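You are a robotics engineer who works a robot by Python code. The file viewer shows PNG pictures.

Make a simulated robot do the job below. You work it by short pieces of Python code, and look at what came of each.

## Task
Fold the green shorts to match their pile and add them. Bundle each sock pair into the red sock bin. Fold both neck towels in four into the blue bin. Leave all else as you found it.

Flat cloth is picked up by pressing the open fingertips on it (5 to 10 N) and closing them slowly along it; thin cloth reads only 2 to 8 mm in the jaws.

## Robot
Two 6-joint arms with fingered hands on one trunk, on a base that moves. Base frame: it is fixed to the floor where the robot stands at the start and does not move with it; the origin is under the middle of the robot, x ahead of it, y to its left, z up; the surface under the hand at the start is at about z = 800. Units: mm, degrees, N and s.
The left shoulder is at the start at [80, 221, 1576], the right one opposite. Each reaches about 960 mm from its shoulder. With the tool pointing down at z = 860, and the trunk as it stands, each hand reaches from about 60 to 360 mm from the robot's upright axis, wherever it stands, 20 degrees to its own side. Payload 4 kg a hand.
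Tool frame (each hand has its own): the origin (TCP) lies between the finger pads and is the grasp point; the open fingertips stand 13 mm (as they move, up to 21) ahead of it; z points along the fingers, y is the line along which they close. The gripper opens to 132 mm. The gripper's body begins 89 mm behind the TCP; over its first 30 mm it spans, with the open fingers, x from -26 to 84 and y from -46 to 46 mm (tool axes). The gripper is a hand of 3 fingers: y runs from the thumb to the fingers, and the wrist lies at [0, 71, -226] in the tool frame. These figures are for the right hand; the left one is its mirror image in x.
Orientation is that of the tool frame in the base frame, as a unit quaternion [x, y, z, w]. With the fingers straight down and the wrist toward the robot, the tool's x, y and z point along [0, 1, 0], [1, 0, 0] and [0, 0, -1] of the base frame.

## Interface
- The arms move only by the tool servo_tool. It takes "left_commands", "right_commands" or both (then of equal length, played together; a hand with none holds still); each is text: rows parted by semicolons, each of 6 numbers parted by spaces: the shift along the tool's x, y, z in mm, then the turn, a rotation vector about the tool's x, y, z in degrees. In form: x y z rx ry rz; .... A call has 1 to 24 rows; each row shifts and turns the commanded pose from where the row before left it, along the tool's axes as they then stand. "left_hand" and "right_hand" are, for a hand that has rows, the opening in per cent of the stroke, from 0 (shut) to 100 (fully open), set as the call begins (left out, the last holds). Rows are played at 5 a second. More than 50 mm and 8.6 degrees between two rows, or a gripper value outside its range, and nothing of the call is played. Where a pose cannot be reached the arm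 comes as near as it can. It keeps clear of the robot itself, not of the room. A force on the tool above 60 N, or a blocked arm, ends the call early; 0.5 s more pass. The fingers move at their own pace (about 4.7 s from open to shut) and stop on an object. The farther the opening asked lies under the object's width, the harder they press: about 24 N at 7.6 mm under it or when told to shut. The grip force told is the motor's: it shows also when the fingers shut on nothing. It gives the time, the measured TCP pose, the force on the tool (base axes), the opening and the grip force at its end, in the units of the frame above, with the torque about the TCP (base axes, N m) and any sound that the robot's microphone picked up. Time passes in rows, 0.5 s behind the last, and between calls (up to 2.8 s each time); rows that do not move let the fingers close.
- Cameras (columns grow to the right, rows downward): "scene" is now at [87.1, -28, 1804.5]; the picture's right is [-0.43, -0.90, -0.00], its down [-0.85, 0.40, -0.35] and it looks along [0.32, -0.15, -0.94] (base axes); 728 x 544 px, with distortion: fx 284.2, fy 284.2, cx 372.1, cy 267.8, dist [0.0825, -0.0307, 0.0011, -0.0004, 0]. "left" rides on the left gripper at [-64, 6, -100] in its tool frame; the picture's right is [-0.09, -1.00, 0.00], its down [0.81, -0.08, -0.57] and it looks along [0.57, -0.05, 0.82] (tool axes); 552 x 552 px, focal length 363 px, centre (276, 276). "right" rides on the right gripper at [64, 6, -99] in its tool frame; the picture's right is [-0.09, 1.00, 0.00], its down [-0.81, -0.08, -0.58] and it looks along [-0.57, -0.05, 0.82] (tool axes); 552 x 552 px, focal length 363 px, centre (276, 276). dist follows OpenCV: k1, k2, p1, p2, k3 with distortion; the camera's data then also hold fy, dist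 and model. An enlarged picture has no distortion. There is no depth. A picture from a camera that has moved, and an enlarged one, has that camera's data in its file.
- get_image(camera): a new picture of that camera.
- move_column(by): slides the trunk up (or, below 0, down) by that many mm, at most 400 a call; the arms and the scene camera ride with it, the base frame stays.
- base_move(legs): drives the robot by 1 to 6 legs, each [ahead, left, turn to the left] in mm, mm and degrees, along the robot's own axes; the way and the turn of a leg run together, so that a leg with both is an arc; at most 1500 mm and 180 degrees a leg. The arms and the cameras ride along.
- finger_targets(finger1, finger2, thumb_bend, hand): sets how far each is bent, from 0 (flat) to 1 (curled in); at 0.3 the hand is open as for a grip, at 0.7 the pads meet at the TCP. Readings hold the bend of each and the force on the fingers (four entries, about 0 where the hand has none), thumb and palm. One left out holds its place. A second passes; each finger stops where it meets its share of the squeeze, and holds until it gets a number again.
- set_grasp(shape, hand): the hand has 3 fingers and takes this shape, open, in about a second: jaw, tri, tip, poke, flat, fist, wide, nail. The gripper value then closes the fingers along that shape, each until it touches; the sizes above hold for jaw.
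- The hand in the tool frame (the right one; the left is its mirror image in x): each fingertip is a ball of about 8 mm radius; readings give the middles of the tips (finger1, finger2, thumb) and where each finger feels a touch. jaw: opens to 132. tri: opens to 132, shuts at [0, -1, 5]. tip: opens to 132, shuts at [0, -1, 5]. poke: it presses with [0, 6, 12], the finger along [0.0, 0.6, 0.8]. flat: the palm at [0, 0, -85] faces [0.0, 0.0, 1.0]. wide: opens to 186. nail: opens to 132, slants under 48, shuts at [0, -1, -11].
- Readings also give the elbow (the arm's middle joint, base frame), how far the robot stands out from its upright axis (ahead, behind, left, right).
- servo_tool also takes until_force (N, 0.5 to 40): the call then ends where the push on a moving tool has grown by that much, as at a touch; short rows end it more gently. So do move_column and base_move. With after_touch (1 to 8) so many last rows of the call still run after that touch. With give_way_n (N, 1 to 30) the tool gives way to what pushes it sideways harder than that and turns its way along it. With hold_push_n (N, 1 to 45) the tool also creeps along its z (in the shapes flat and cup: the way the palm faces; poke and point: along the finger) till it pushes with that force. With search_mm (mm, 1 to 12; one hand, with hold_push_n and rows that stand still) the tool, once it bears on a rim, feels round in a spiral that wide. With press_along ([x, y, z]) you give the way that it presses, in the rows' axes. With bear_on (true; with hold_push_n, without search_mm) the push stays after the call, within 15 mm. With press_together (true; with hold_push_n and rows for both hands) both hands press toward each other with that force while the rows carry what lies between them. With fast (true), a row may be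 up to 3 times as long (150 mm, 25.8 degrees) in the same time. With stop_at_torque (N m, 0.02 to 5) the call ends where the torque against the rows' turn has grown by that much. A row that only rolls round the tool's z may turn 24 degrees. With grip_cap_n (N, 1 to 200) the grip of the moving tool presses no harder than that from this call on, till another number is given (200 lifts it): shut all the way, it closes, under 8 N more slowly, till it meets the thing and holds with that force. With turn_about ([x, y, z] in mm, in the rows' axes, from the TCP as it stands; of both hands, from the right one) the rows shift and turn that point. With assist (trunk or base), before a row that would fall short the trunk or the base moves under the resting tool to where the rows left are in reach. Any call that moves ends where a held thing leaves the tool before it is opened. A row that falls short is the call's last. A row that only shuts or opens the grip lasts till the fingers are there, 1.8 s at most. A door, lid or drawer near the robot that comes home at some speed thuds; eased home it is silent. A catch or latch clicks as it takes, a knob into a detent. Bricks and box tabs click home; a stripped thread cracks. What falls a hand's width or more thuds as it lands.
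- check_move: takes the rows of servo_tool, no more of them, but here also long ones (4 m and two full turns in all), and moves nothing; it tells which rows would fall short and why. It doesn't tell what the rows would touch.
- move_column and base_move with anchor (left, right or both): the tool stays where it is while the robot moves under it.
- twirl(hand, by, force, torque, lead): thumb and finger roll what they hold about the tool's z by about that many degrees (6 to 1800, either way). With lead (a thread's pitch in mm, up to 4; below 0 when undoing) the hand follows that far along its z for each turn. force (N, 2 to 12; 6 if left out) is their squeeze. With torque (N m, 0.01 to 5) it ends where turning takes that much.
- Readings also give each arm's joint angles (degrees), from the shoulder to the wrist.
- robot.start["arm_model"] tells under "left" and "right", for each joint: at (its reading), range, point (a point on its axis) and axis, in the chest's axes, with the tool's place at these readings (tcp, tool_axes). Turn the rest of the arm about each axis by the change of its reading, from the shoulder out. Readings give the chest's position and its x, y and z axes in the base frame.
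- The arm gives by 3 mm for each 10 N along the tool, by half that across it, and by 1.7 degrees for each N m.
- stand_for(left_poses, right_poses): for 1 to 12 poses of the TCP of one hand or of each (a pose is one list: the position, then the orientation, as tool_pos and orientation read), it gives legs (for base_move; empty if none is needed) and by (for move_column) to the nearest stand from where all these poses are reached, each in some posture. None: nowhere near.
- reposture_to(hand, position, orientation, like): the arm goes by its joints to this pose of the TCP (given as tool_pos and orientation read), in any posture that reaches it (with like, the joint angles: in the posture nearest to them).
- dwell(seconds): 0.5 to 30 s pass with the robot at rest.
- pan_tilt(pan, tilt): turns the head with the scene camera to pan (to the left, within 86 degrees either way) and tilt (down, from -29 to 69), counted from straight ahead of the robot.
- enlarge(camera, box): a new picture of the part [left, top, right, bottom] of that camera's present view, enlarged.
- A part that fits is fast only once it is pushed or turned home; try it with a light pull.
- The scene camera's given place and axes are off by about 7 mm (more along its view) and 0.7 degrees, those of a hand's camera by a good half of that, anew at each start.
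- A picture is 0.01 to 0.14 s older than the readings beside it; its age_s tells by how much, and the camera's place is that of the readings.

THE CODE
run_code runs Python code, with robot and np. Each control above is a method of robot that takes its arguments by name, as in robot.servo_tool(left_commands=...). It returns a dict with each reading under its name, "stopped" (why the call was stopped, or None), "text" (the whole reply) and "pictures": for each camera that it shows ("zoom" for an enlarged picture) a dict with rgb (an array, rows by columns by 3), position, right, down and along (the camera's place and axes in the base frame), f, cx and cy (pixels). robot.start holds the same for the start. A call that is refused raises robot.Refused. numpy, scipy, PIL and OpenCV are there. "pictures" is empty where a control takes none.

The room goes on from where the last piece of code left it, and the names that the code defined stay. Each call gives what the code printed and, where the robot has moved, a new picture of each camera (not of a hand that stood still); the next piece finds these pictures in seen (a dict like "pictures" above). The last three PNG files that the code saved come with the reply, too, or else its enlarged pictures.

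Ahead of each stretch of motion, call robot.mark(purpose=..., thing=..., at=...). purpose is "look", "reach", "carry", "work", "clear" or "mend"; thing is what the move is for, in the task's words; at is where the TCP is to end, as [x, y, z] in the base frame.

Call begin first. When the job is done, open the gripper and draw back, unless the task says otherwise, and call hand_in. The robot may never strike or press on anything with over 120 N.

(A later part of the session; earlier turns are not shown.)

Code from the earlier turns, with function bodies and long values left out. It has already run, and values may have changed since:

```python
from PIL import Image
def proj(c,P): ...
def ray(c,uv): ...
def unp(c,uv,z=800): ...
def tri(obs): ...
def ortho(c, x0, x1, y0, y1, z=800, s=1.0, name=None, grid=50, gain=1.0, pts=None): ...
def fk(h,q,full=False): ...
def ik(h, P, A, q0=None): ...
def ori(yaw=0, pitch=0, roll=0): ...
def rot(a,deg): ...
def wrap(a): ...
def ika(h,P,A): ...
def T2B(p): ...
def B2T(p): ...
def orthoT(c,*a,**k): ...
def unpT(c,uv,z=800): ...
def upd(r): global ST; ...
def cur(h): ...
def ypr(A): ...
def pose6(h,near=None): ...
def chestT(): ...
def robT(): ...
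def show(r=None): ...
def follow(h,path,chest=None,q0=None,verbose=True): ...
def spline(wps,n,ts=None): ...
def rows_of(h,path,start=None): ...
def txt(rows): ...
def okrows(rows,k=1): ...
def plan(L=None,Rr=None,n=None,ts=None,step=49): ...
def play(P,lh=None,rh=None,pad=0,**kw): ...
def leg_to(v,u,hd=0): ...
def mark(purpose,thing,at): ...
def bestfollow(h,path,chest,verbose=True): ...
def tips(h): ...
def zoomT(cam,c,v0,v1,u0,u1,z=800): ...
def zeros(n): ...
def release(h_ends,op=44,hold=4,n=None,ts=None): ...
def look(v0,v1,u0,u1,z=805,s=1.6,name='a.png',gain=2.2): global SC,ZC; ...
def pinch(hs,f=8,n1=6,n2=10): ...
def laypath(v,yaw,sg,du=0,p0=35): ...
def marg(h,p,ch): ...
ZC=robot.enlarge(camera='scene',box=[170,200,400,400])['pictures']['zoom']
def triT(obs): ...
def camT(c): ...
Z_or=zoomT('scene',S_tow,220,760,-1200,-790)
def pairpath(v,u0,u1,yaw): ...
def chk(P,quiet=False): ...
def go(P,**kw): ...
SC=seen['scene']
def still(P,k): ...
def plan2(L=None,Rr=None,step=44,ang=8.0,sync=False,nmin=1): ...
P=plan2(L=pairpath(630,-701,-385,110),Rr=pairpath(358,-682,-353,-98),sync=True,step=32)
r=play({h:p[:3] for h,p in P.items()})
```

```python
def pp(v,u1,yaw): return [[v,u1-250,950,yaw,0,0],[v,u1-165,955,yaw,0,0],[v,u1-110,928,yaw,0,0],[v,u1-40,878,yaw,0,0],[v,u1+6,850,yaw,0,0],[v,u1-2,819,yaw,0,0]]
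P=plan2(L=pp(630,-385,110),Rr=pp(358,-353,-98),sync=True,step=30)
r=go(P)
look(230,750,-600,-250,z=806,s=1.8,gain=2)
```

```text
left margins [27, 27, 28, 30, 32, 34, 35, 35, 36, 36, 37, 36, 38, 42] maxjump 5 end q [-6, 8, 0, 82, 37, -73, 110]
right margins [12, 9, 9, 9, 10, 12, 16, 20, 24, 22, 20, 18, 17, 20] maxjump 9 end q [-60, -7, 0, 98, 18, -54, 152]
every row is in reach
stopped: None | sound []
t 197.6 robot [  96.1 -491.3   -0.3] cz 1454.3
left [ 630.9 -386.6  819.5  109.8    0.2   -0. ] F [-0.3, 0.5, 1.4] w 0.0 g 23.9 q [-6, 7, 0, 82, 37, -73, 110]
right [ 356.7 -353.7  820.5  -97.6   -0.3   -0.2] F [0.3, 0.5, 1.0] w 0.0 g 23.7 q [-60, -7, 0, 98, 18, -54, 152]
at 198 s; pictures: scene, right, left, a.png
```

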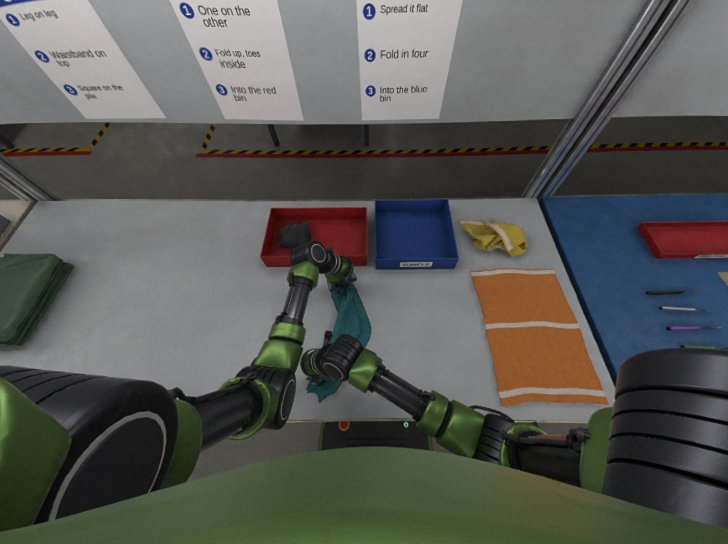

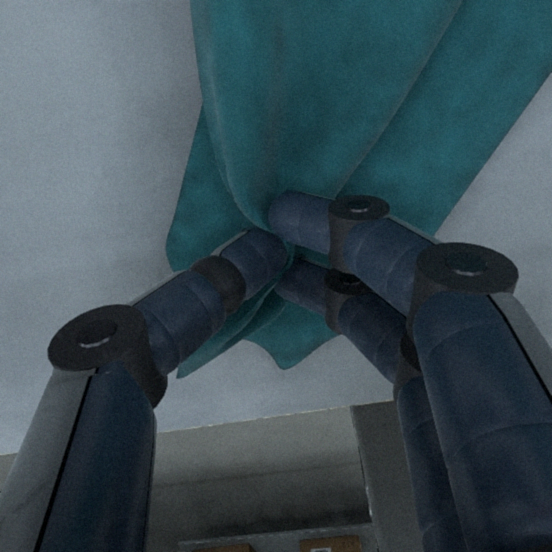

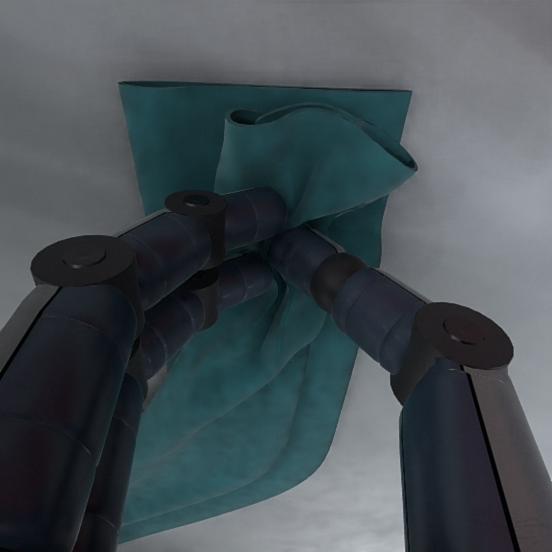

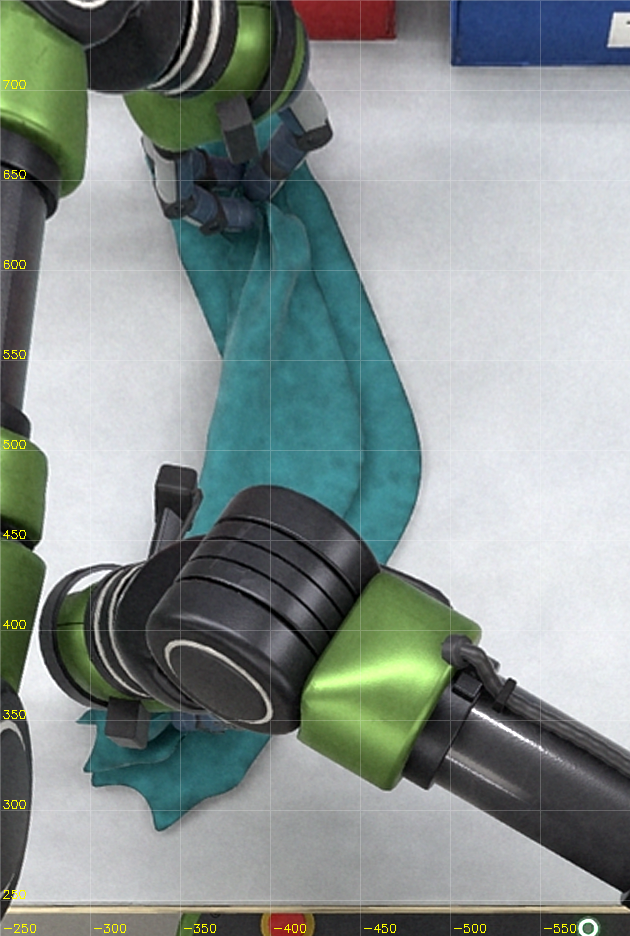

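```python
mark("clear","teal socks",[600,-190,890])
P=plan2(L=[[631,-388,817.5,110,0,0],[633,-394,817.5,110,0,0]],Rr=[[357,-355,818,-98,0,0],[356,-363,818,-98,0,0]],nmin=9)
r=play(P,lh=36,rh=36); show(r)
P=plan2(L=[[633,-392,855,110,0,0],[610,-260,895,70,14,0],[600,-190,890,40,25,0]],Rr=[[356,-365,855,-98,0,0],[350,-450,885,-70,8,0],[360,-520,885,-45,12,0]])
r=go(P)
look(230,750,-600,-250,z=808,s=1.8,gain=2)
```

```text
stopped: None | sound []
t 200.7 robot [  96.1 -491.3   -0.3] cz 1454.3
left [ 633.2 -394.7  817.2  110.2   -0.2    0.3] F [-0.7, 1.1, 1.7] w 33.3 g 0.4 q [-7, 8, 0, 81, 37, -72, 111]
right [ 356.9 -363.7  817.4  -98.1   -0.     0.2] F [-0.1, 0.1, 0.2] w 49.0 g 0.0 q [-60, -8, 0, 99, 17, -54, 152]
left margins [37, 28, 21, 15, 9, 5, 2, 0, -1, -1, -1] maxjump 10 end q [9, 3, 0, 100, 9, -116, 34]
right margins [19, 23, 29, 34, 33, 31, 27, 24, 20, 16, 13] maxjump 7 end q [-42, -18, 0, 120, 29, -102, 93]
left hand would fall short: row 9 (row 9: joint 5 at its end (1 is at the shoulder); short by 9.0 mm and 4.0 degrees; the last pose is in reach with the trunk moved by 50.0 mm; with assist the robot looks for a place from which the rows are in reach)
NOT PLAYED
at 201 s; pictures: scene, right, left, a.png
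```

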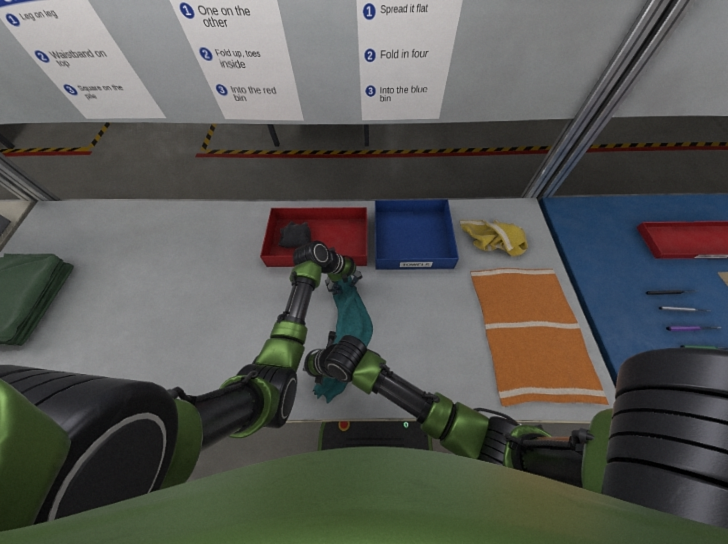

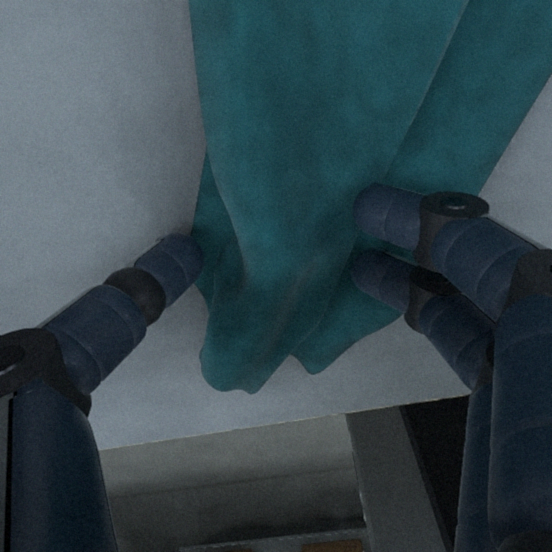

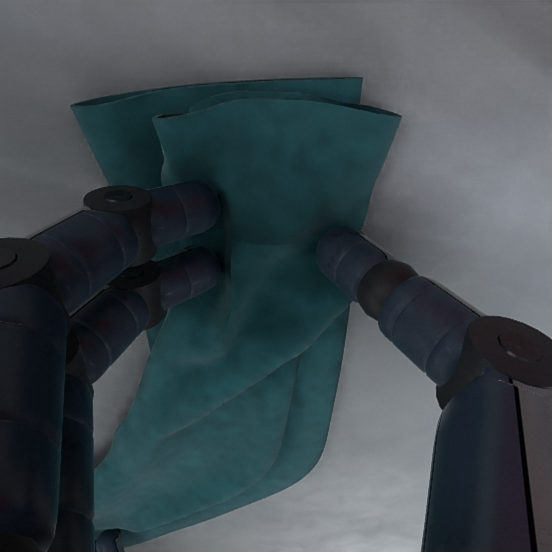

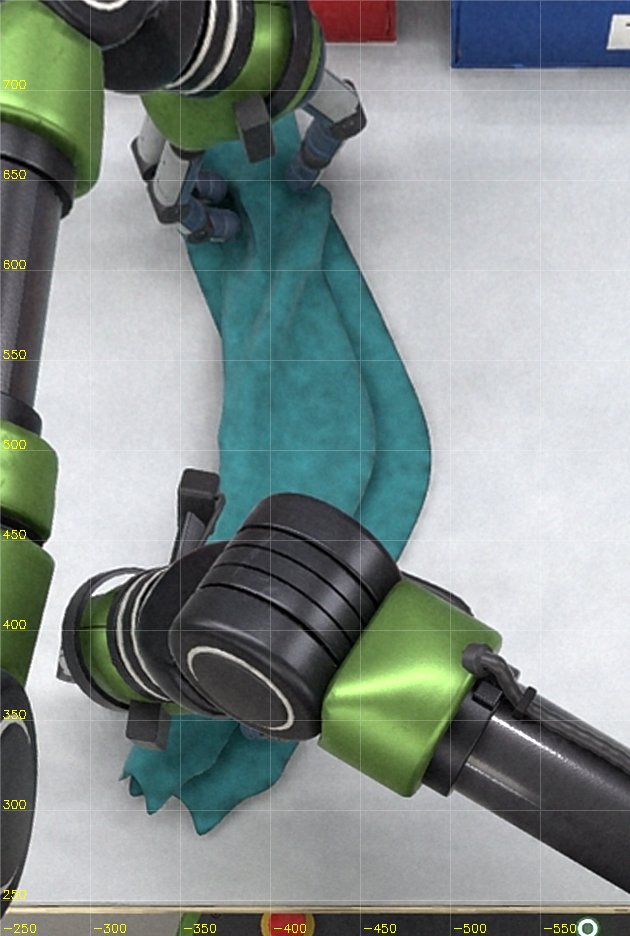

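```python
r=upd(robot.move_column(by=90)); show(r)
look(230,750,-600,-250,z=808,s=1.8,gain=2)
mark("reach","teal socks, fold line",[458,-412,820])
P=plan2(L=[[615,-280,905,70,14,0],[600,-190,890,30,24,0]],Rr=[[440,-412,880,-32,0,0],[458,-412,826,-9,0,0]])
r=go(P,lh=36,rh=35)
print(tips('right').round())
orthoT(ZC,230,750,-600,-250,z=808,s=1.8,name='a.png',gain=2,pts=tips('right'));
```

```text
stopped: None | sound []
t 202.3 robot [  96.1 -491.3   -0.3] cz 1544.0
left [ 632.7 -394.7  905.4  110.2   -0.3    0.3] F [-0.1, 0.2, -0.6] w 45.6 g 0.1 q [-7, 8, 0, 81, 37, -72, 111]
right [ 356.4 -364.6  906.7  -98.1    0.1    0.2] F [0.2, -0.1, -0.9] w 49.0 g 0.0 q [-60, -8, 0, 99, 17, -54, 152]
left margins [37, 32, 27, 23, 19, 16, 14, 12, 11, 10, 10, 11] maxjump 9 end q [10, 4, 0, 85, 6, -103, 21]
right margins [33, 45, 46, 40, 35, 30, 25, 20, 17, 15, 14, 15] maxjump 14 end q [-40, 16, 0, 55, 29, -99, 46]
every row is in reach
stopped: None | sound []
t 205.7 robot [  96.1 -491.3   -0.3] cz 1543.8
left [ 600.9 -189.7  891.2   29.9   24.1   -0.2] F [1.5, 0.5, -0.6] w 45.6 g 0.1 q [10, 3, 0, 86, 6, -104, 20]
right [ 457.9 -410.9  826.5   -8.9   -0.3   -0. ] F [-0.2, 0.0, -0.1] w 46.4 g 0.1 q [-40, 16, 0, 56, 30, -100, 47]
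[[ 490. -405.  822.]
 [ 486. -428.  822.]
 [ 426. -406.  824.]]
at 206 s; pictures: scene, right, left, a.png
```

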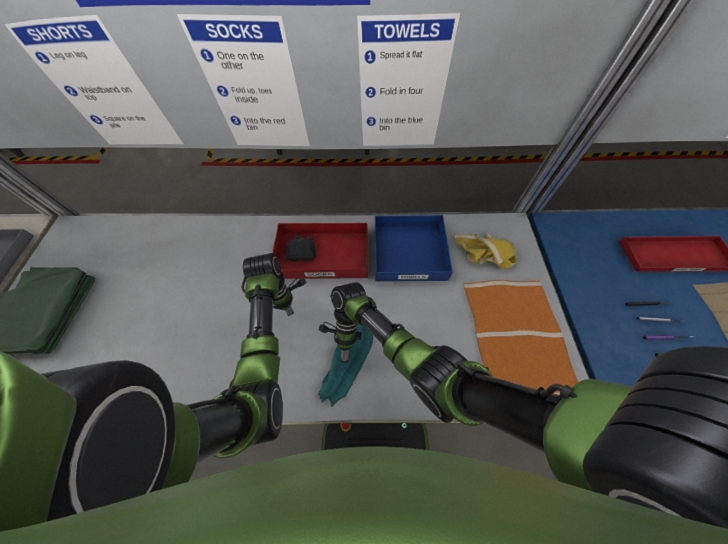

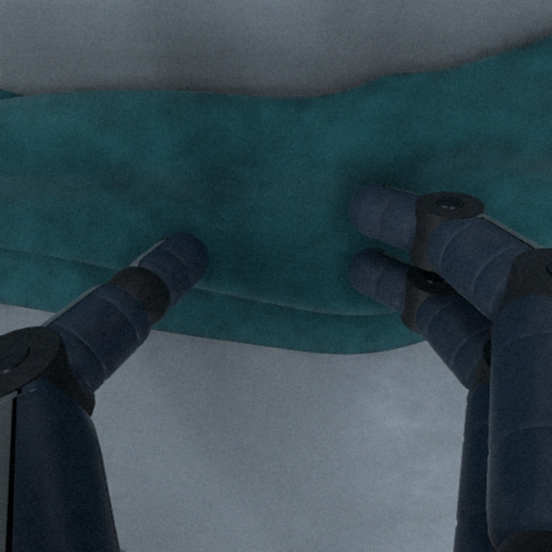

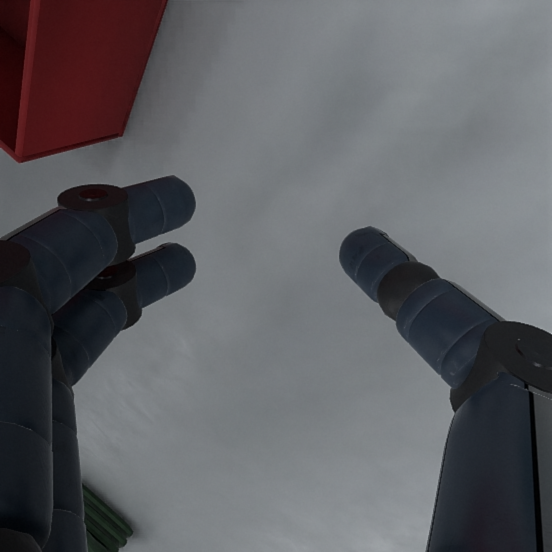

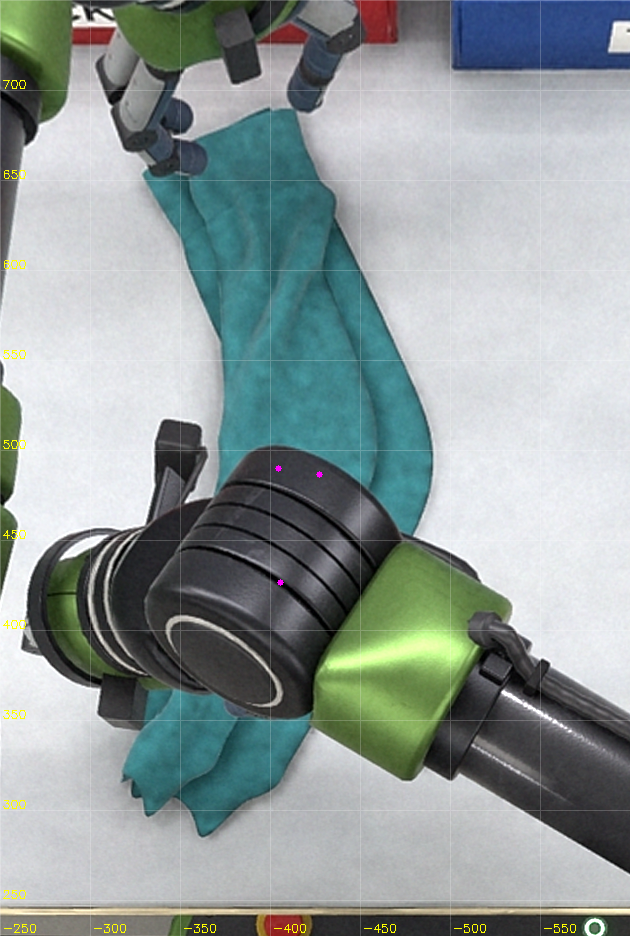

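```python
mark("work","teal socks, fold the toes in",[420,-414,837])
P=plan2(Rr=[[458,-416,822,-10,0,0]]); r=play(P)
r=pinch(['right'],f=8,n1=5,n2=8)
P=plan2(Rr=[[472,-414,860,-10,6,0],[560,-403,937,-10,24,0],[660,-390,968,-10,32,0]],step=32)
r=go(P)
```

```text
stopped: None | sound []
t 207.8 robot [  96.1 -491.3   -0.3] cz 1543.9
left [ 600.7 -190.1  892.3   29.9   24.1   -0.2] F [1.3, 0.7, -0.8] w 45.6 g 0.1 q [10, 3, 0, 86, 6, -104, 20]
right [ 458.9 -416.1  817.3  -10.     0.2    0. ] F [-1.5, -0.6, 8.0] w 46.1 g 0.2 q [-40, 16, 0, 54, 30, -98, 46]
stopped: None | sound []
t 211.8 robot [  96.1 -491.3   -0.3] cz 1543.9
left [ 600.8 -189.9  892.4   29.9   24.1   -0.2] F [1.1, 0.6, -0.6] w 45.6 g 0.1 q [10, 3, 0, 86, 6, -104, 20]
right [ 459.2 -415.6  817.   -10.     0.2    0.1] F [0.3, 0.8, 8.2] w 3.1 g 23.6 q [-40, 16, 0, 54, 30, -98, 46]
right margins [14, 11, 11, 11, 11, 12, 13, 15, 17] maxjump 10 end q [-38, 25, 0, 67, 6, -97, 49]
every row is in reach
stopped: None | sound []
t 214.4 robot [  96.1 -491.3   -0.3] cz 1543.8
left [ 600.8 -190.1  892.1   29.9   24.1   -0.2] F [1.8, 0.9, -0.1] w 45.6 g 0.2 q [10, 3, 0, 86, 6, -104, 20]
right [ 659.2 -391.8  964.7  -10.2   32.    -0.1] F [-2.6, 1.3, 1.7] w 2.9 g 23.7 q [-39, 25, 0, 67, 6, -97, 49]
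at 214 s; pictures: scene, right
```

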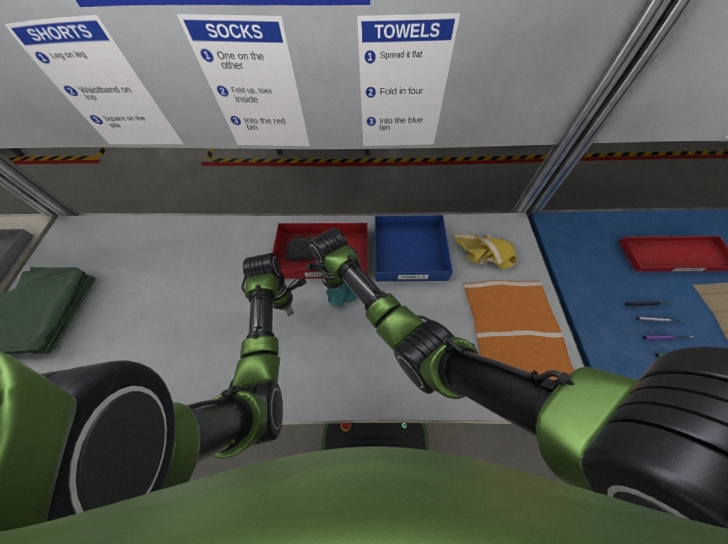

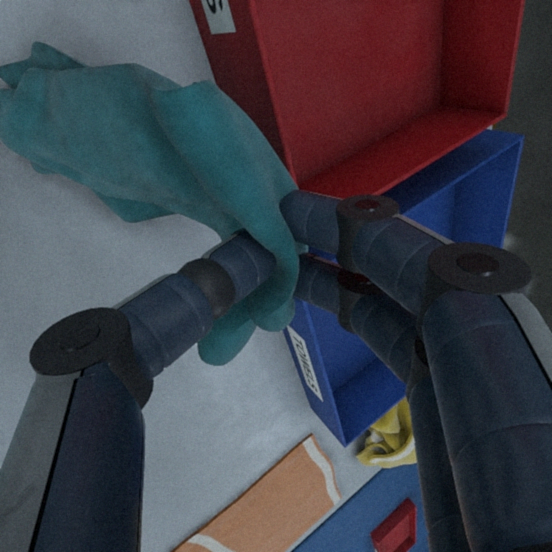

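```python
P=plan2(Rr=[[600,-397,958,-10,33,0],[535,-403,928,-10,36,0],[470,-410,882,-10,40,0],[415,-415,837,-10,42,0]],step=25)
r=go(P)
if r:
    mark("clear","teal socks",[400,-630,910])
    P=plan2(Rr=[[382,-420,846,-10,42,0],[360,-460,880,-16,38,0],[400,-630,930,-50,15,0]],step=30)
    r=go(still(P,4),rh=28)
    look(330,720,-560,-260,z=815,s=2.2,gain=2.2)
```

```text
right margins [16, 16, 16, 17, 19, 21, 24, 27, 30, 33, 36, 39] maxjump 5 end q [-66, -3, 0, 79, -2, -76, 76]
every row is in reach
stopped: None | sound []
t 217.6 robot [  96.1 -491.3   -0.3] cz 1543.8
left [ 601.2 -190.1  892.    29.9   24.1   -0.2] F [1.5, 0.6, -0.7] w 45.6 g 0.0 q [10, 3, 0, 86, 6, -104, 20]
right [ 415.  -415.8  836.9   -9.8   42.    -0. ] F [-2.3, 0.1, 2.7] w 2.9 g 23.9 q [-67, -3, 0, 80, -2, -76, 77]
right margins [39, 39, 39, 39, 36, 34, 31, 28, 26, 24, 21, 19, 16, 12] maxjump 10 end q [-18, -22, 0, 115, 24, -102, 71]
every row is in reach
stopped: None | sound []
t 221.6 robot [  96.1 -491.3   -0.3] cz 1543.8
left [ 601.4 -190.6  892.1   29.9   24.1   -0.2] F [1.5, 0.8, -0.8] w 45.6 g 0.1 q [10, 3, 0, 86, 6, -104, 20]
right [ 400.2 -630.2  930.   -49.8   14.7    0.2] F [-1.0, 0.1, 0.3] w 38.4 g 0.0 q [-19, -22, 0, 116, 24, -102, 72]
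at 222 s; pictures: scene, right, a.png
```

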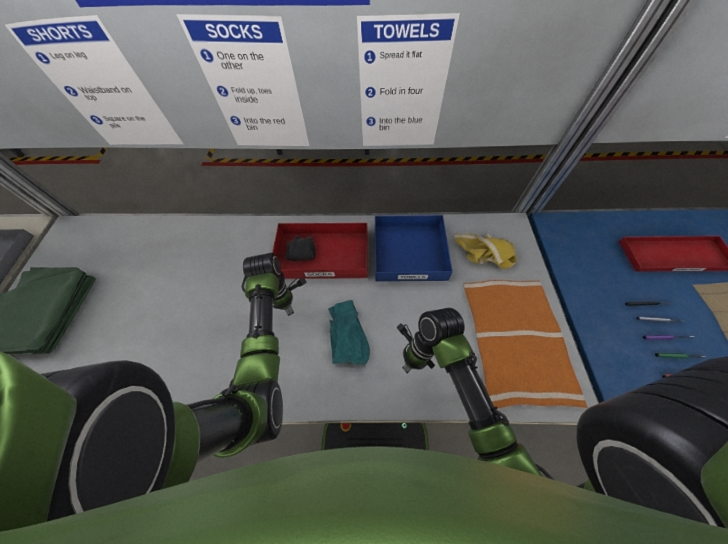

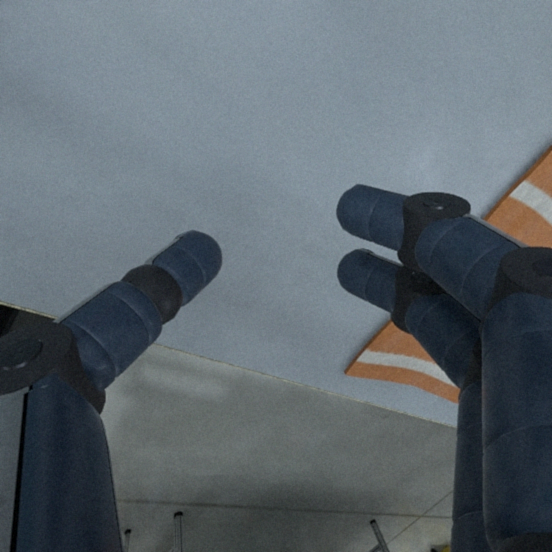

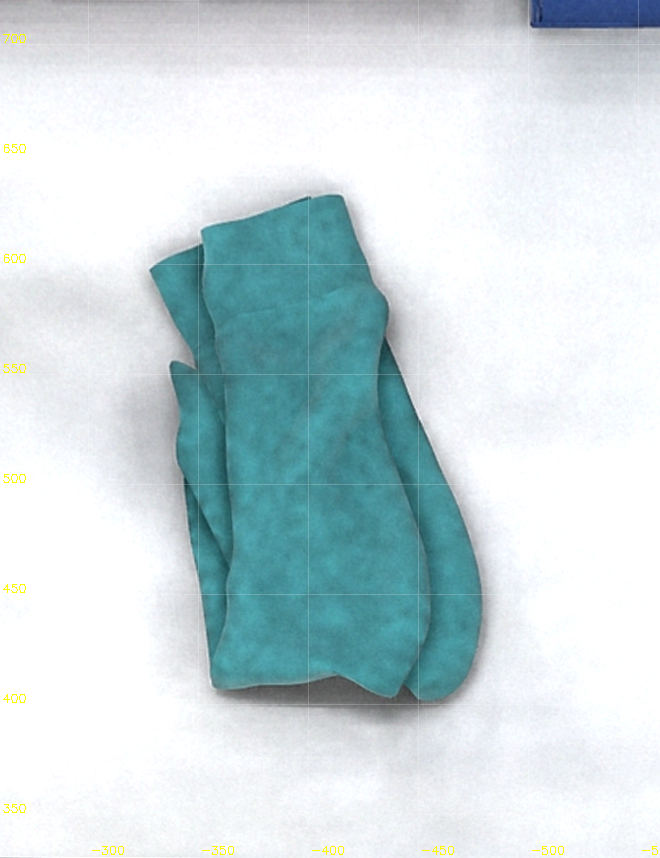

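```python
mark("reach","teal socks, second fold line",[509,-394,822])
P=plan2(L=[[525,-355,880,18,13,0],[510,-392,848,13,3,0],[509,-394,832,12,0,0]],step=32)
r=go(P,lh=47)
if r:
    r=pinch(['left'],f=9,n1=8,n2=10)
    mark("carry","teal sock bundle into the red bin",[826,-375,846])
    P=plan2(L=[[513,-394,870,11,9,0],[556,-390,955,7,27,0],[640,-383,1000,3,38,0]],step=32)
    r=go(P)
```

```text
left margins [10, 10, 8, 7, 5, 3, 2, 3] maxjump 13 end q [-15, 8, 0, 68, 18, -112, 28]
every row is in reach
stopped: None | sound []
t 224.6 robot [  96.1 -491.3   -0.3] cz 1543.8
left [ 508.1 -393.5  830.6   12.1    0.2    0.3] F [0.3, 0.1, 0.1] w 61.7 g 0.1 q [-15, 7, 0, 69, 18, -112, 28]
right [ 399.7 -630.5  929.8  -49.8   14.9    0.2] F [-0.9, -0.1, 0.2] w 38.4 g 0.1 q [-19, -22, 0, 116, 24, -102, 72]
stopped: None | sound []
t 226.8 robot [  96.1 -491.3   -0.3] cz 1543.9
left [ 508.8 -393.8  819.7   12.2    0.     0.3] F [-0.4, 0.8, 8.4] w 62.1 g 0.0 q [-15, 8, 0, 65, 18, -110, 28]
right [ 399.9 -630.5  929.7  -49.8   14.9    0.2] F [-1.6, -0.5, 0.3] w 38.4 g 0.0 q [-19, -22, 0, 116, 24, -102, 72]
stopped: None | sound []
t 232.0 robot [  96.1 -491.3   -0.3] cz 1543.9
left [ 509.2 -393.9  819.    12.2    0.1    0.4] F [-0.3, 1.1, 8.6] w 11.2 g 24.4 q [-15, 8, 0, 65, 18, -109, 28]
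right [ 399.8 -630.5  929.8  -49.8   14.9    0.2] F [-1.3, -0.3, 0.2] w 38.4 g 0.1 q [-19, -22, 0, 116, 24, -102, 72]
left margins [3, 2, 2, 2, 3, 5, 6, 8] maxjump 12 end q [-17, 2, 0, 102, 1, -107, 20]
every row is in reach
stopped: None | sound []
t 234.3 robot [  96.1 -491.3   -0.3] cz 1543.8
left [ 638.7 -382.4  996.7    3.    37.7   -0.1] F [1.4, 1.6, -1.1] w 10.6 g 23.9 q [-16, 2, 0, 103, 1, -106, 20]
right [ 399.6 -630.4  929.9  -49.8   14.9    0.2] F [-0.8, 0.3, 0.3] w 38.4 g 0.0 q [-19, -22, 0, 116, 24, -102, 72]
at 234 s; pictures: scene, left
```

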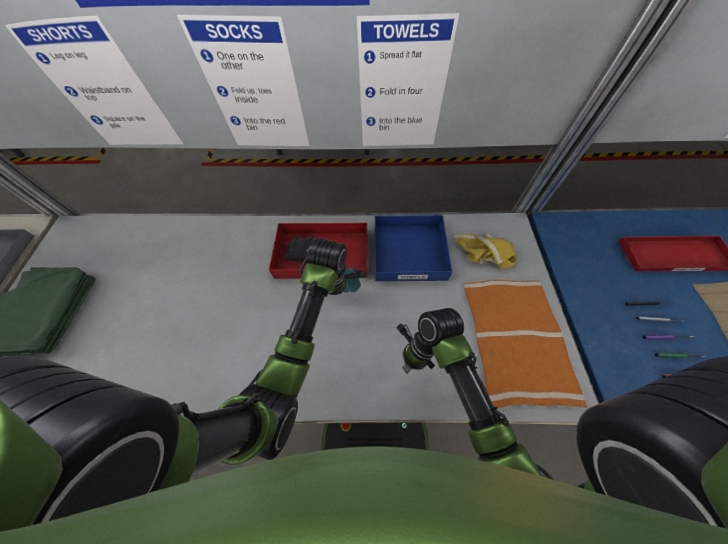

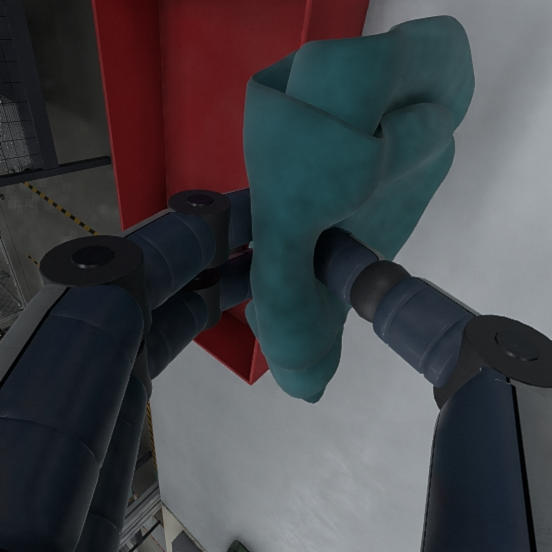

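```python
P=plan2(L=[[780,-368,1008,2,43,0],[885,-362,1005,0,45,0]],step=38)
r=go(P)
if r:
    r=upd(robot.move_column(by=-95)); show(r)
    P=plan2(L=[[862,-362,880,0,39,0],[826,-362,847,0,33,0]],step=16)
    r=go(P)
    look(680,1000,-520,-70,z=815,s=2.2,gain=2.4)
orthoT(Z_or,230,760,-1200,-780,z=803,s=1.8,name='b.png',gain=1.8);
```

```text
left margins [10, 12, 15, 18, 22, 27, 29] maxjump 13 end q [-8, 39, 0, 48, -1, -81, 9]
every row is in reach
stopped: None | sound []
t 238.9 robot [  96.1 -491.3   -0.3] cz 1543.8
left [ 885.1 -361.5 1006.9    0.5   45.1   -0.3] F [1.6, 1.9, -1.3] w 10.6 g 24.1 q [-8, 37, 0, 51, -1, -83, 9]
right [ 399.8 -630.5  929.8  -49.8   14.9    0.2] F [0.0, 0.5, -0.1] w 38.4 g 0.1 q [-19, -22, 0, 116, 24, -102, 72]
stopped: None | sound []
t 240.8 robot [  96.1 -491.3   -0.3] cz 1448.8
left [ 885.2 -361.7  912.4    0.5   45.1   -0.3] F [1.7, 2.2, -0.5] w 10.6 g 23.3 q [-8, 37, 0, 51, -1, -83, 9]
right [ 399.4 -630.4  835.2  -49.8   14.9    0.2] F [-1.4, -0.1, 0.5] w 38.4 g 0.1 q [-19, -22, 0, 116, 24, -102, 72]
left margins [28, 26, 24, 23, 23, 23] maxjump 4 end q [-9, 38, 0, 42, 1, -86, 9]
every row is in reach
stopped: None | sound []
t 242.7 robot [  96.1 -491.3   -0.3] cz 1448.8
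left [ 827.  -362.   846.6   -0.2   33.3    0.4] F [2.1, 1.2, -0.8] w 10.7 g 24.1 q [-8, 37, 0, 44, 1, -87, 9]
right [ 399.6 -630.4  834.9  -49.8   14.9    0.2] F [-1.5, -0.3, 0.6] w 38.4 g 0.1 q [-19, -22, 0, 116, 24, -102, 72]
at 243 s; pictures: scene, right, left, a.png, b.png
```

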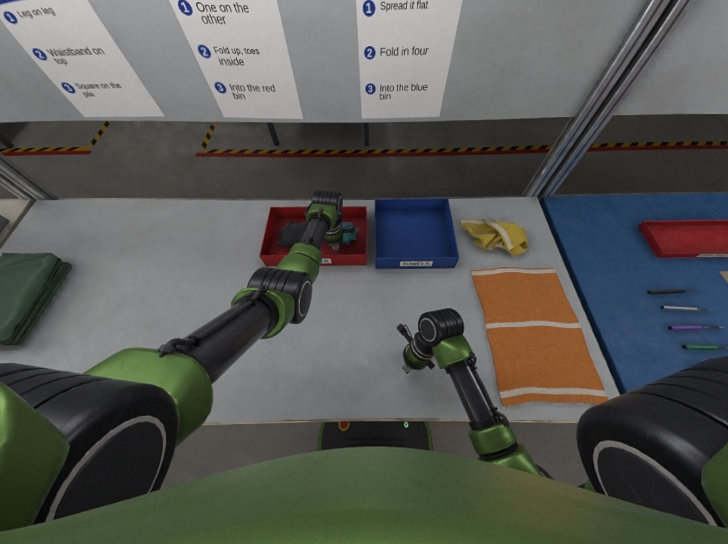

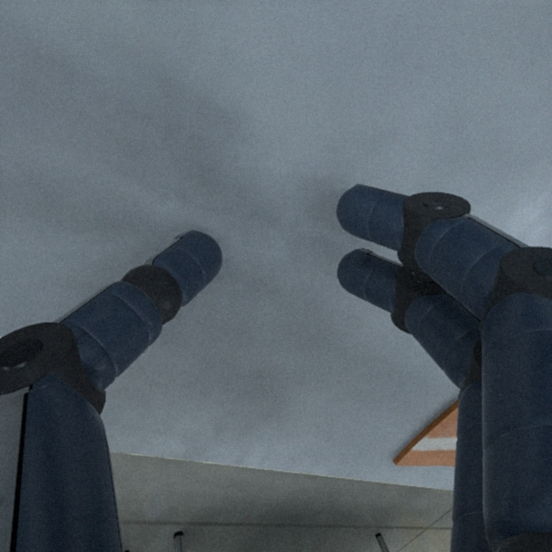

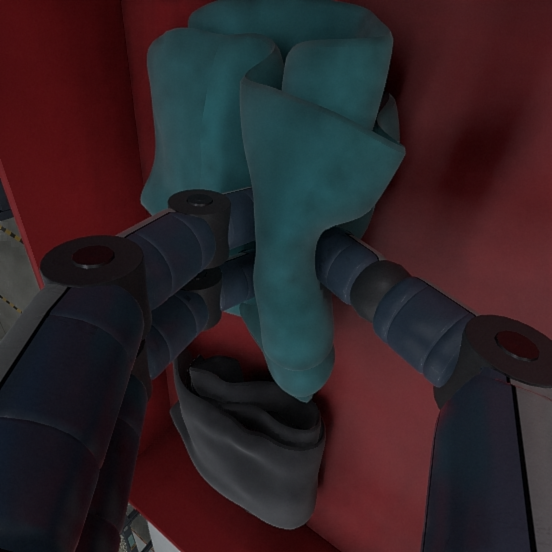

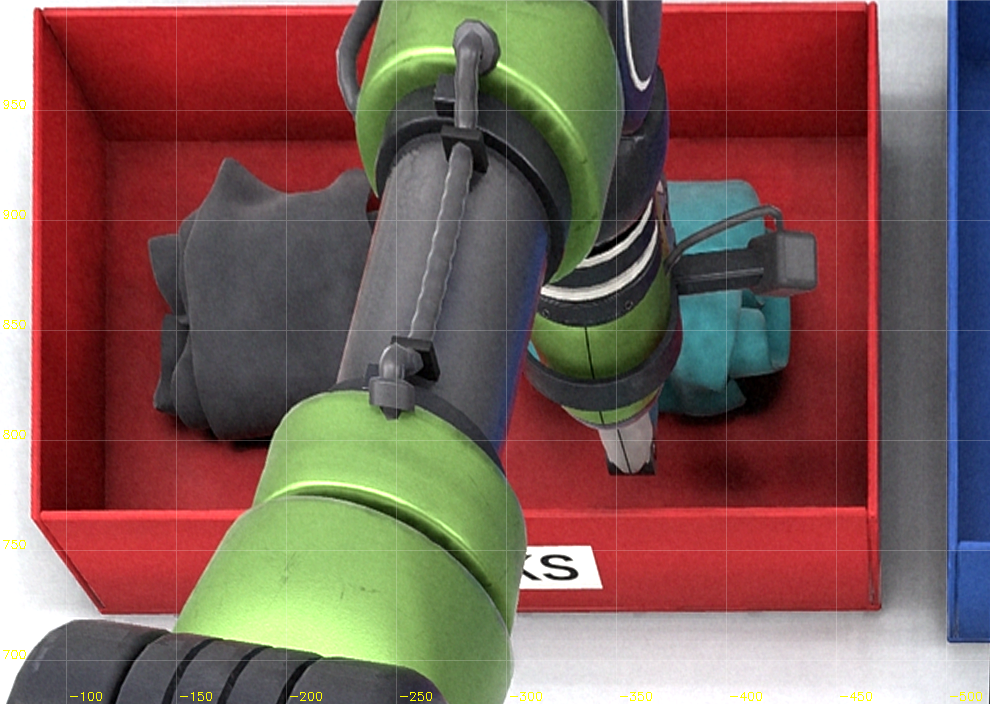

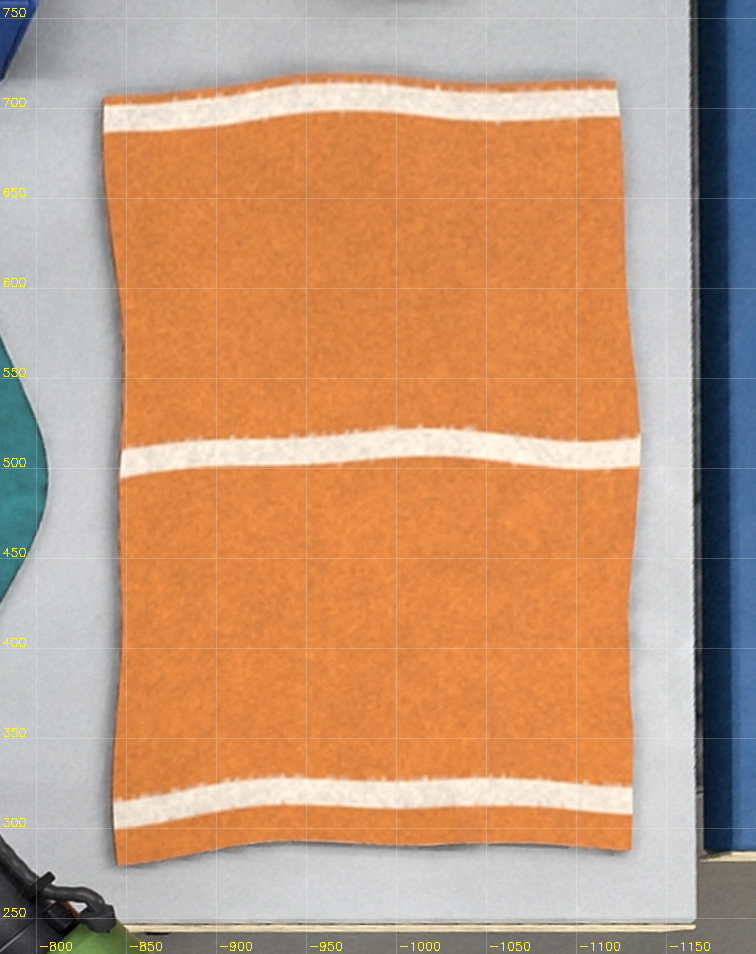

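```python
ch=[100,-815,1449]
for v,h,yaw,sg in ((350,'right',-90,1),(652,'left',90,-1)):
    bestfollow(h,spline([[v,-986,815,yaw,0,0],[v,-1000,900,yaw,sg*10,0],[v,-1060,955,yaw,sg*25,0],[v,-960,885,yaw,sg*38,0],[v,-890,832,yaw,sg*45,0]],12),ch)
mark("clear","teal sock bundle",[640,-500,910])
P=plan2(L=[[816,-362,870,0,32,0],[798,-364,925,5,33,0],[730,-410,935,42,24,0],[640,-500,910,90,0,0]],Rr=[[385,-650,880,-65,8,0],[350,-662,890,-90,0,0]])
r=go(still(P,5),lh=36,rh=34)
if r:
    mark("reach","orange neck towel",[350,-986,890])
    r=upd(robot.base_move(legs=[leg_to(100,-812,0)])); show(r)
    look(680,1000,-520,-70,z=820,s=2.2,gain=2.4)
    look(230,760,-1200,-780,z=803,s=1.8,name='b.png',gain=1.8)
```

```text
right margins [21, 17, 13, 8, 6, 6, 10, 15, 17, 18, 19, 20] maxjump 13 end q [-55, -11, 0, 102, -3, -95, 145]
left margins [31, 39, 44, 45, 45, 45, 45, 43, 40, 36, 29, 20] maxjump 9 end q [-11, 25, 0, 39, 90, -78, 64]
left margins [23, 23, 23, 23, 23, 17, 10, 7, 5, 4, 4, 4, 5, 7, 9, 12, 16, 21, 27] maxjump 15 end q [-19, 17, 0, 86, 38, -88, 112]
right margins [12, 12, 12, 12, 12, 11, 9, 8, 7, 7, 7, 8, 8, 9, 10, 11, 12, 14, 16] maxjump 2 end q [6, -33, 0, 129, 40, -99, 89]
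every row is in reach
stopped: None | sound []
t 247.8 robot [  96.1 -491.3   -0.3] cz 1448.8
left [ 639.3 -499.1  911.    89.6   -0.2    0.2] F [0.0, 0.9, 0.3] w 48.4 g 0.0 q [-18, 16, 0, 87, 38, -88, 112]
right [ 349.7 -661.7  889.8  -90.3    0.1    0. ] F [-0.3, 0.2, -0.1] w 45.5 g 0.1 q [5, -34, 0, 130, 40, -98, 90]
stopped: None | sound []
t 250.5 robot [ 102.  -816.8   -0.5] cz 1448.8
left [ 642.1 -823.2  911.4   89.5   -0.1    0.1] F [-0.6, 0.1, 0.8] w 48.4 g 0.2 q [-18, 16, 0, 87, 38, -88, 112]
right [ 352.5 -985.7  889.5  -90.3    0.1    0. ] F [0.0, -0.1, -0.3] w 45.5 g 0.1 q [5, -34, 0, 130, 40, -98, 90]
at 251 s; pictures: scene, right, left, a.png, b.png
```

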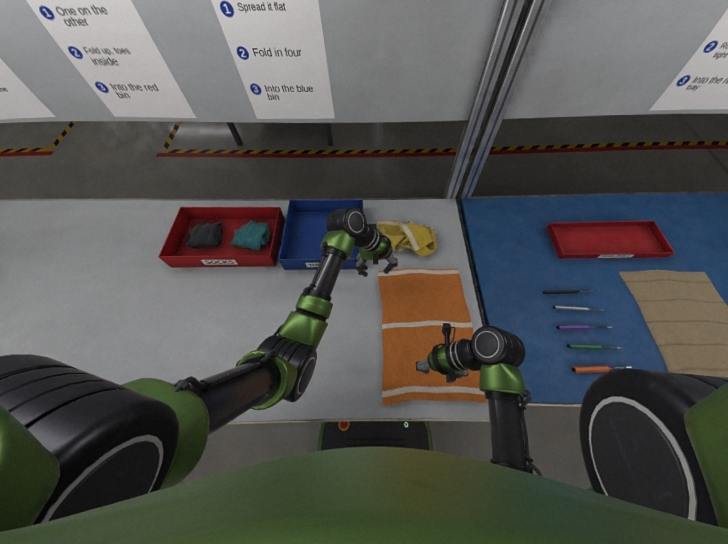

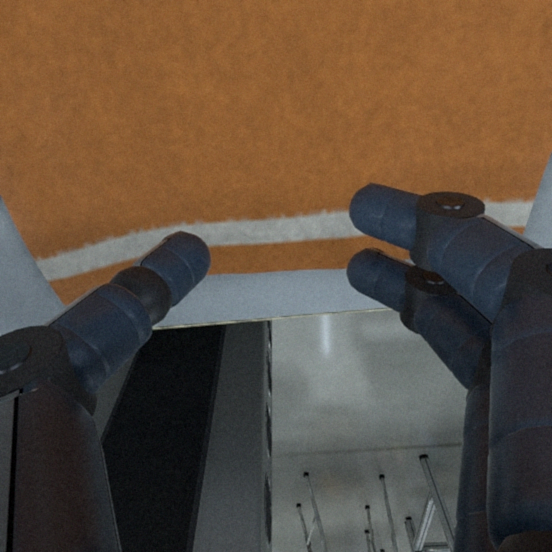

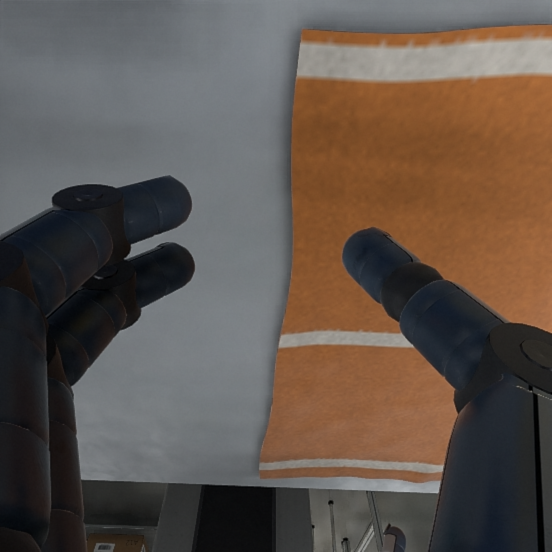

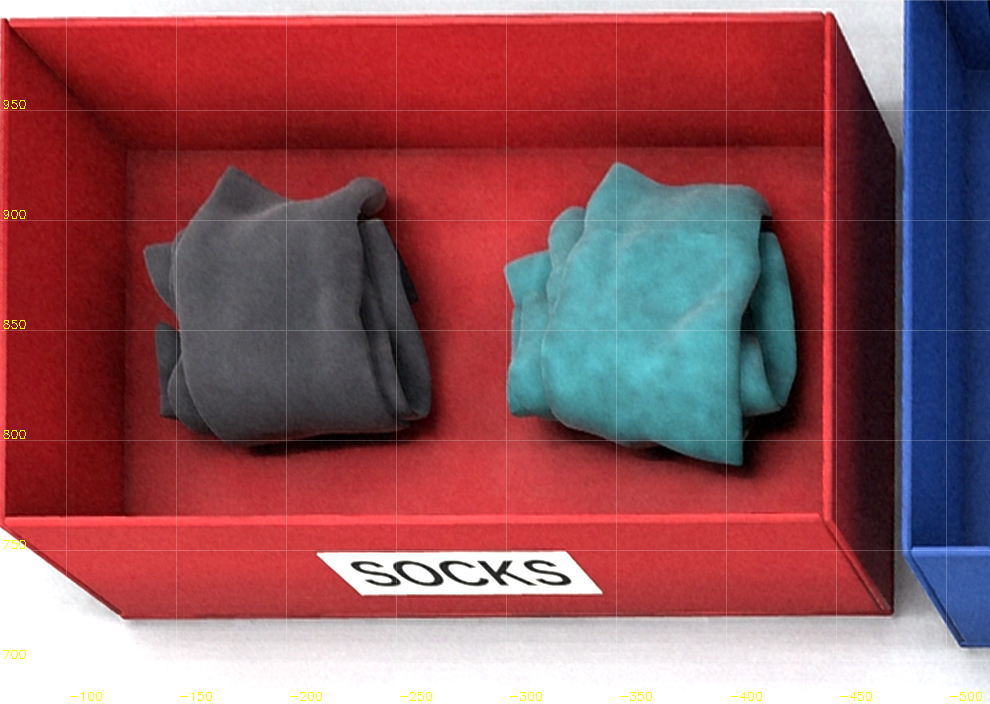

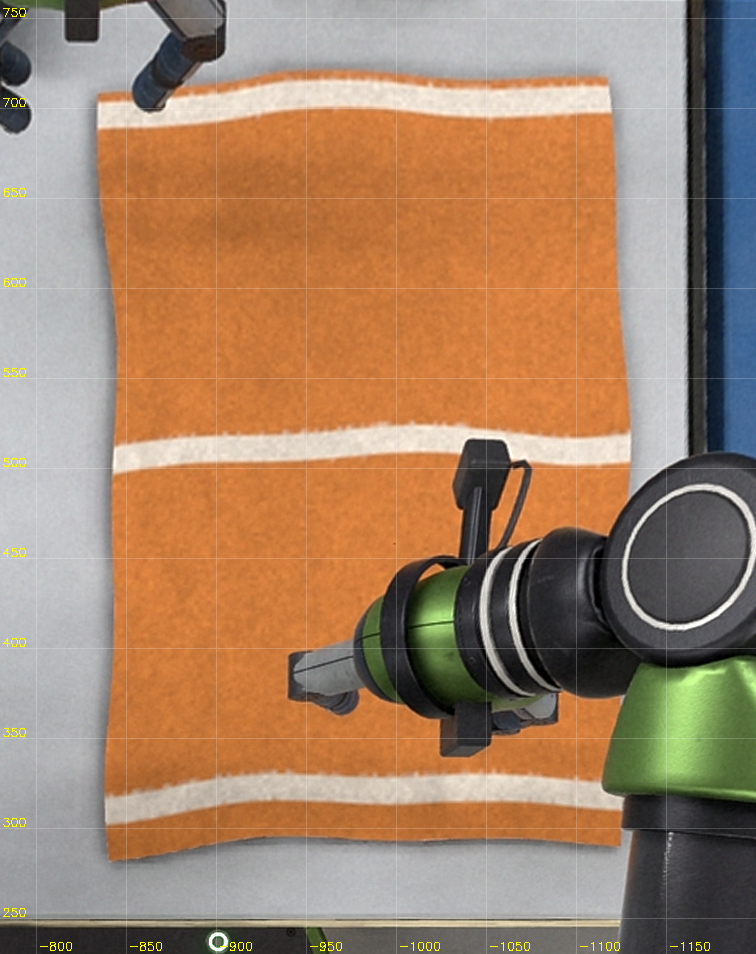

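```python
L12=seen['left'];R12=seen['right']
print('L edge',unpT(L12,[[302,29],[291,150],[279,342],[260,475]],804).round())
print('R edge',unpT(R12,[[0,200],[38,262],[62,303],[551,160],[535,205]],804).round())
Z_ye2=zoomT('scene',SC,720,1000,-1130,-760)
Image.fromarray(np.clip(Z_ye2['rgb']*2.0,0,255).astype(np.uint8)).save('a.png')
```

```text
L edge [[ 705. -830.  804.]
 [ 648. -831.  804.]
 [ 497. -838.  804.]
 [ 284. -835.  804.]]
R edge [[  352.  -835.   804.]
 [  312.  -837.   804.]
 [  279.  -837.   804.]
 [  345. -1125.   804.]
 [  320. -1125.   804.]]
at 251 s; pictures: a.png
```

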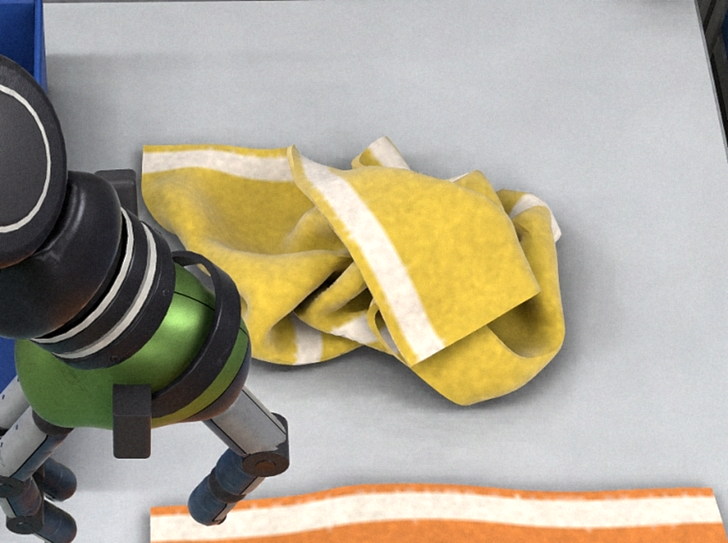

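```python
mark("reach","orange neck towel",[348,-981,815])
P=plan2(L=[[654,-955,865,90,0,0],[655,-977,820,90,0,0]],Rr=[[348,-981,820,-90,0,0]],step=32)
r=go(P,lh=34,rh=34)
if r:
    r=pinch(['left','right'],f=7,n1=6,n2=8)
    mark("work","orange neck towel, first fold",[346,-1050,955])
    def f1a(v,du,yaw,sg,e): return [[v+e*.3,-985+du,870,yaw,sg*5,0],[v+e,-1010+du,935,yaw,sg*15,0],[v+e,-1055+du,955,yaw,sg*25,0]]
    P=plan2(L=f1a(655,4,90,-1,2),Rr=f1a(348,0,-90,1,-2),sync=True,step=28)
    r=go(P)
```

```text
left margins [29, 32, 36, 40, 43, 35, 25] maxjump 10 end q [-33, 34, 0, 44, 39, -59, 108]
right margins [17, 19, 20, 21, 23, 24, 25] maxjump 2 end q [4, -33, 0, 118, 40, -89, 83]
every row is in reach
stopped: None | sound []
t 252.9 robot [ 102.  -816.7   -0.5] cz 1448.8
left [ 654.6 -976.6  819.9   90.    -0.1   -0. ] F [-0.4, -0.2, 0.6] w 43.9 g 0.1 q [-33, 32, 0, 46, 38, -60, 109]
right [ 348.  -980.   820.2  -90.3    0.1    0. ] F [-0.3, -0.3, 0.0] w 45.5 g 0.0 q [3, -33, 0, 118, 40, -88, 84]
stopped: None | sound []
t 254.8 robot [ 102.  -816.7   -0.5] cz 1448.9
left [ 654.9 -976.5  816.2   90.    -0.     0. ] F [-1.0, 1.0, 6.5] w 46.4 g 0.1 q [-33, 33, 0, 44, 39, -59, 108]
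right [ 347.9 -979.5  817.   -90.3    0.3    0.3] F [-0.9, -0.5, 8.3] w 42.8 g 0.0 q [3, -33, 0, 118, 40, -87, 84]
stopped: None | sound []
t 258.9 robot [ 102.  -816.7   -0.5] cz 1448.8
left [ 655.5 -976.2  816.4   89.9   -0.2   -0.1] F [-1.0, 1.3, 6.7] w 0.7 g 24.3 q [-33, 33, 0, 44, 39, -59, 108]
right [ 349.  -979.   817.5  -90.3    0.1    0.1] F [-0.1, -1.2, 6.9] w 2.0 g 23.9 q [3, -33, 0, 118, 40, -88, 84]
left margins [32, 38, 43, 45, 45, 48, 47] maxjump 7 end q [-32, 29, 0, 65, 59, -64, 109]
right margins [24, 20, 15, 11, 8, 6, 5] maxjump 5 end q [-5, -32, 0, 142, 16, -107, 100]
every row is in reach
stopped: None | sound []
t 260.9 robot [ 102.  -816.7   -0.5] cz 1448.8
left [  656.8 -1051.5   952.1    90.1   -24.8     0.1] F [-2.9, 1.5, 0.4] w 0.6 g 23.5 q [-32, 28, 0, 67, 59, -64, 110]
right [  346.  -1056.1   952.9   -89.7    24.9     0. ] F [2.0, 0.2, -0.7] w 2.1 g 23.9 q [-6, -33, 0, 142, 16, -107, 100]
at 261 s; pictures: scene, right, left
```

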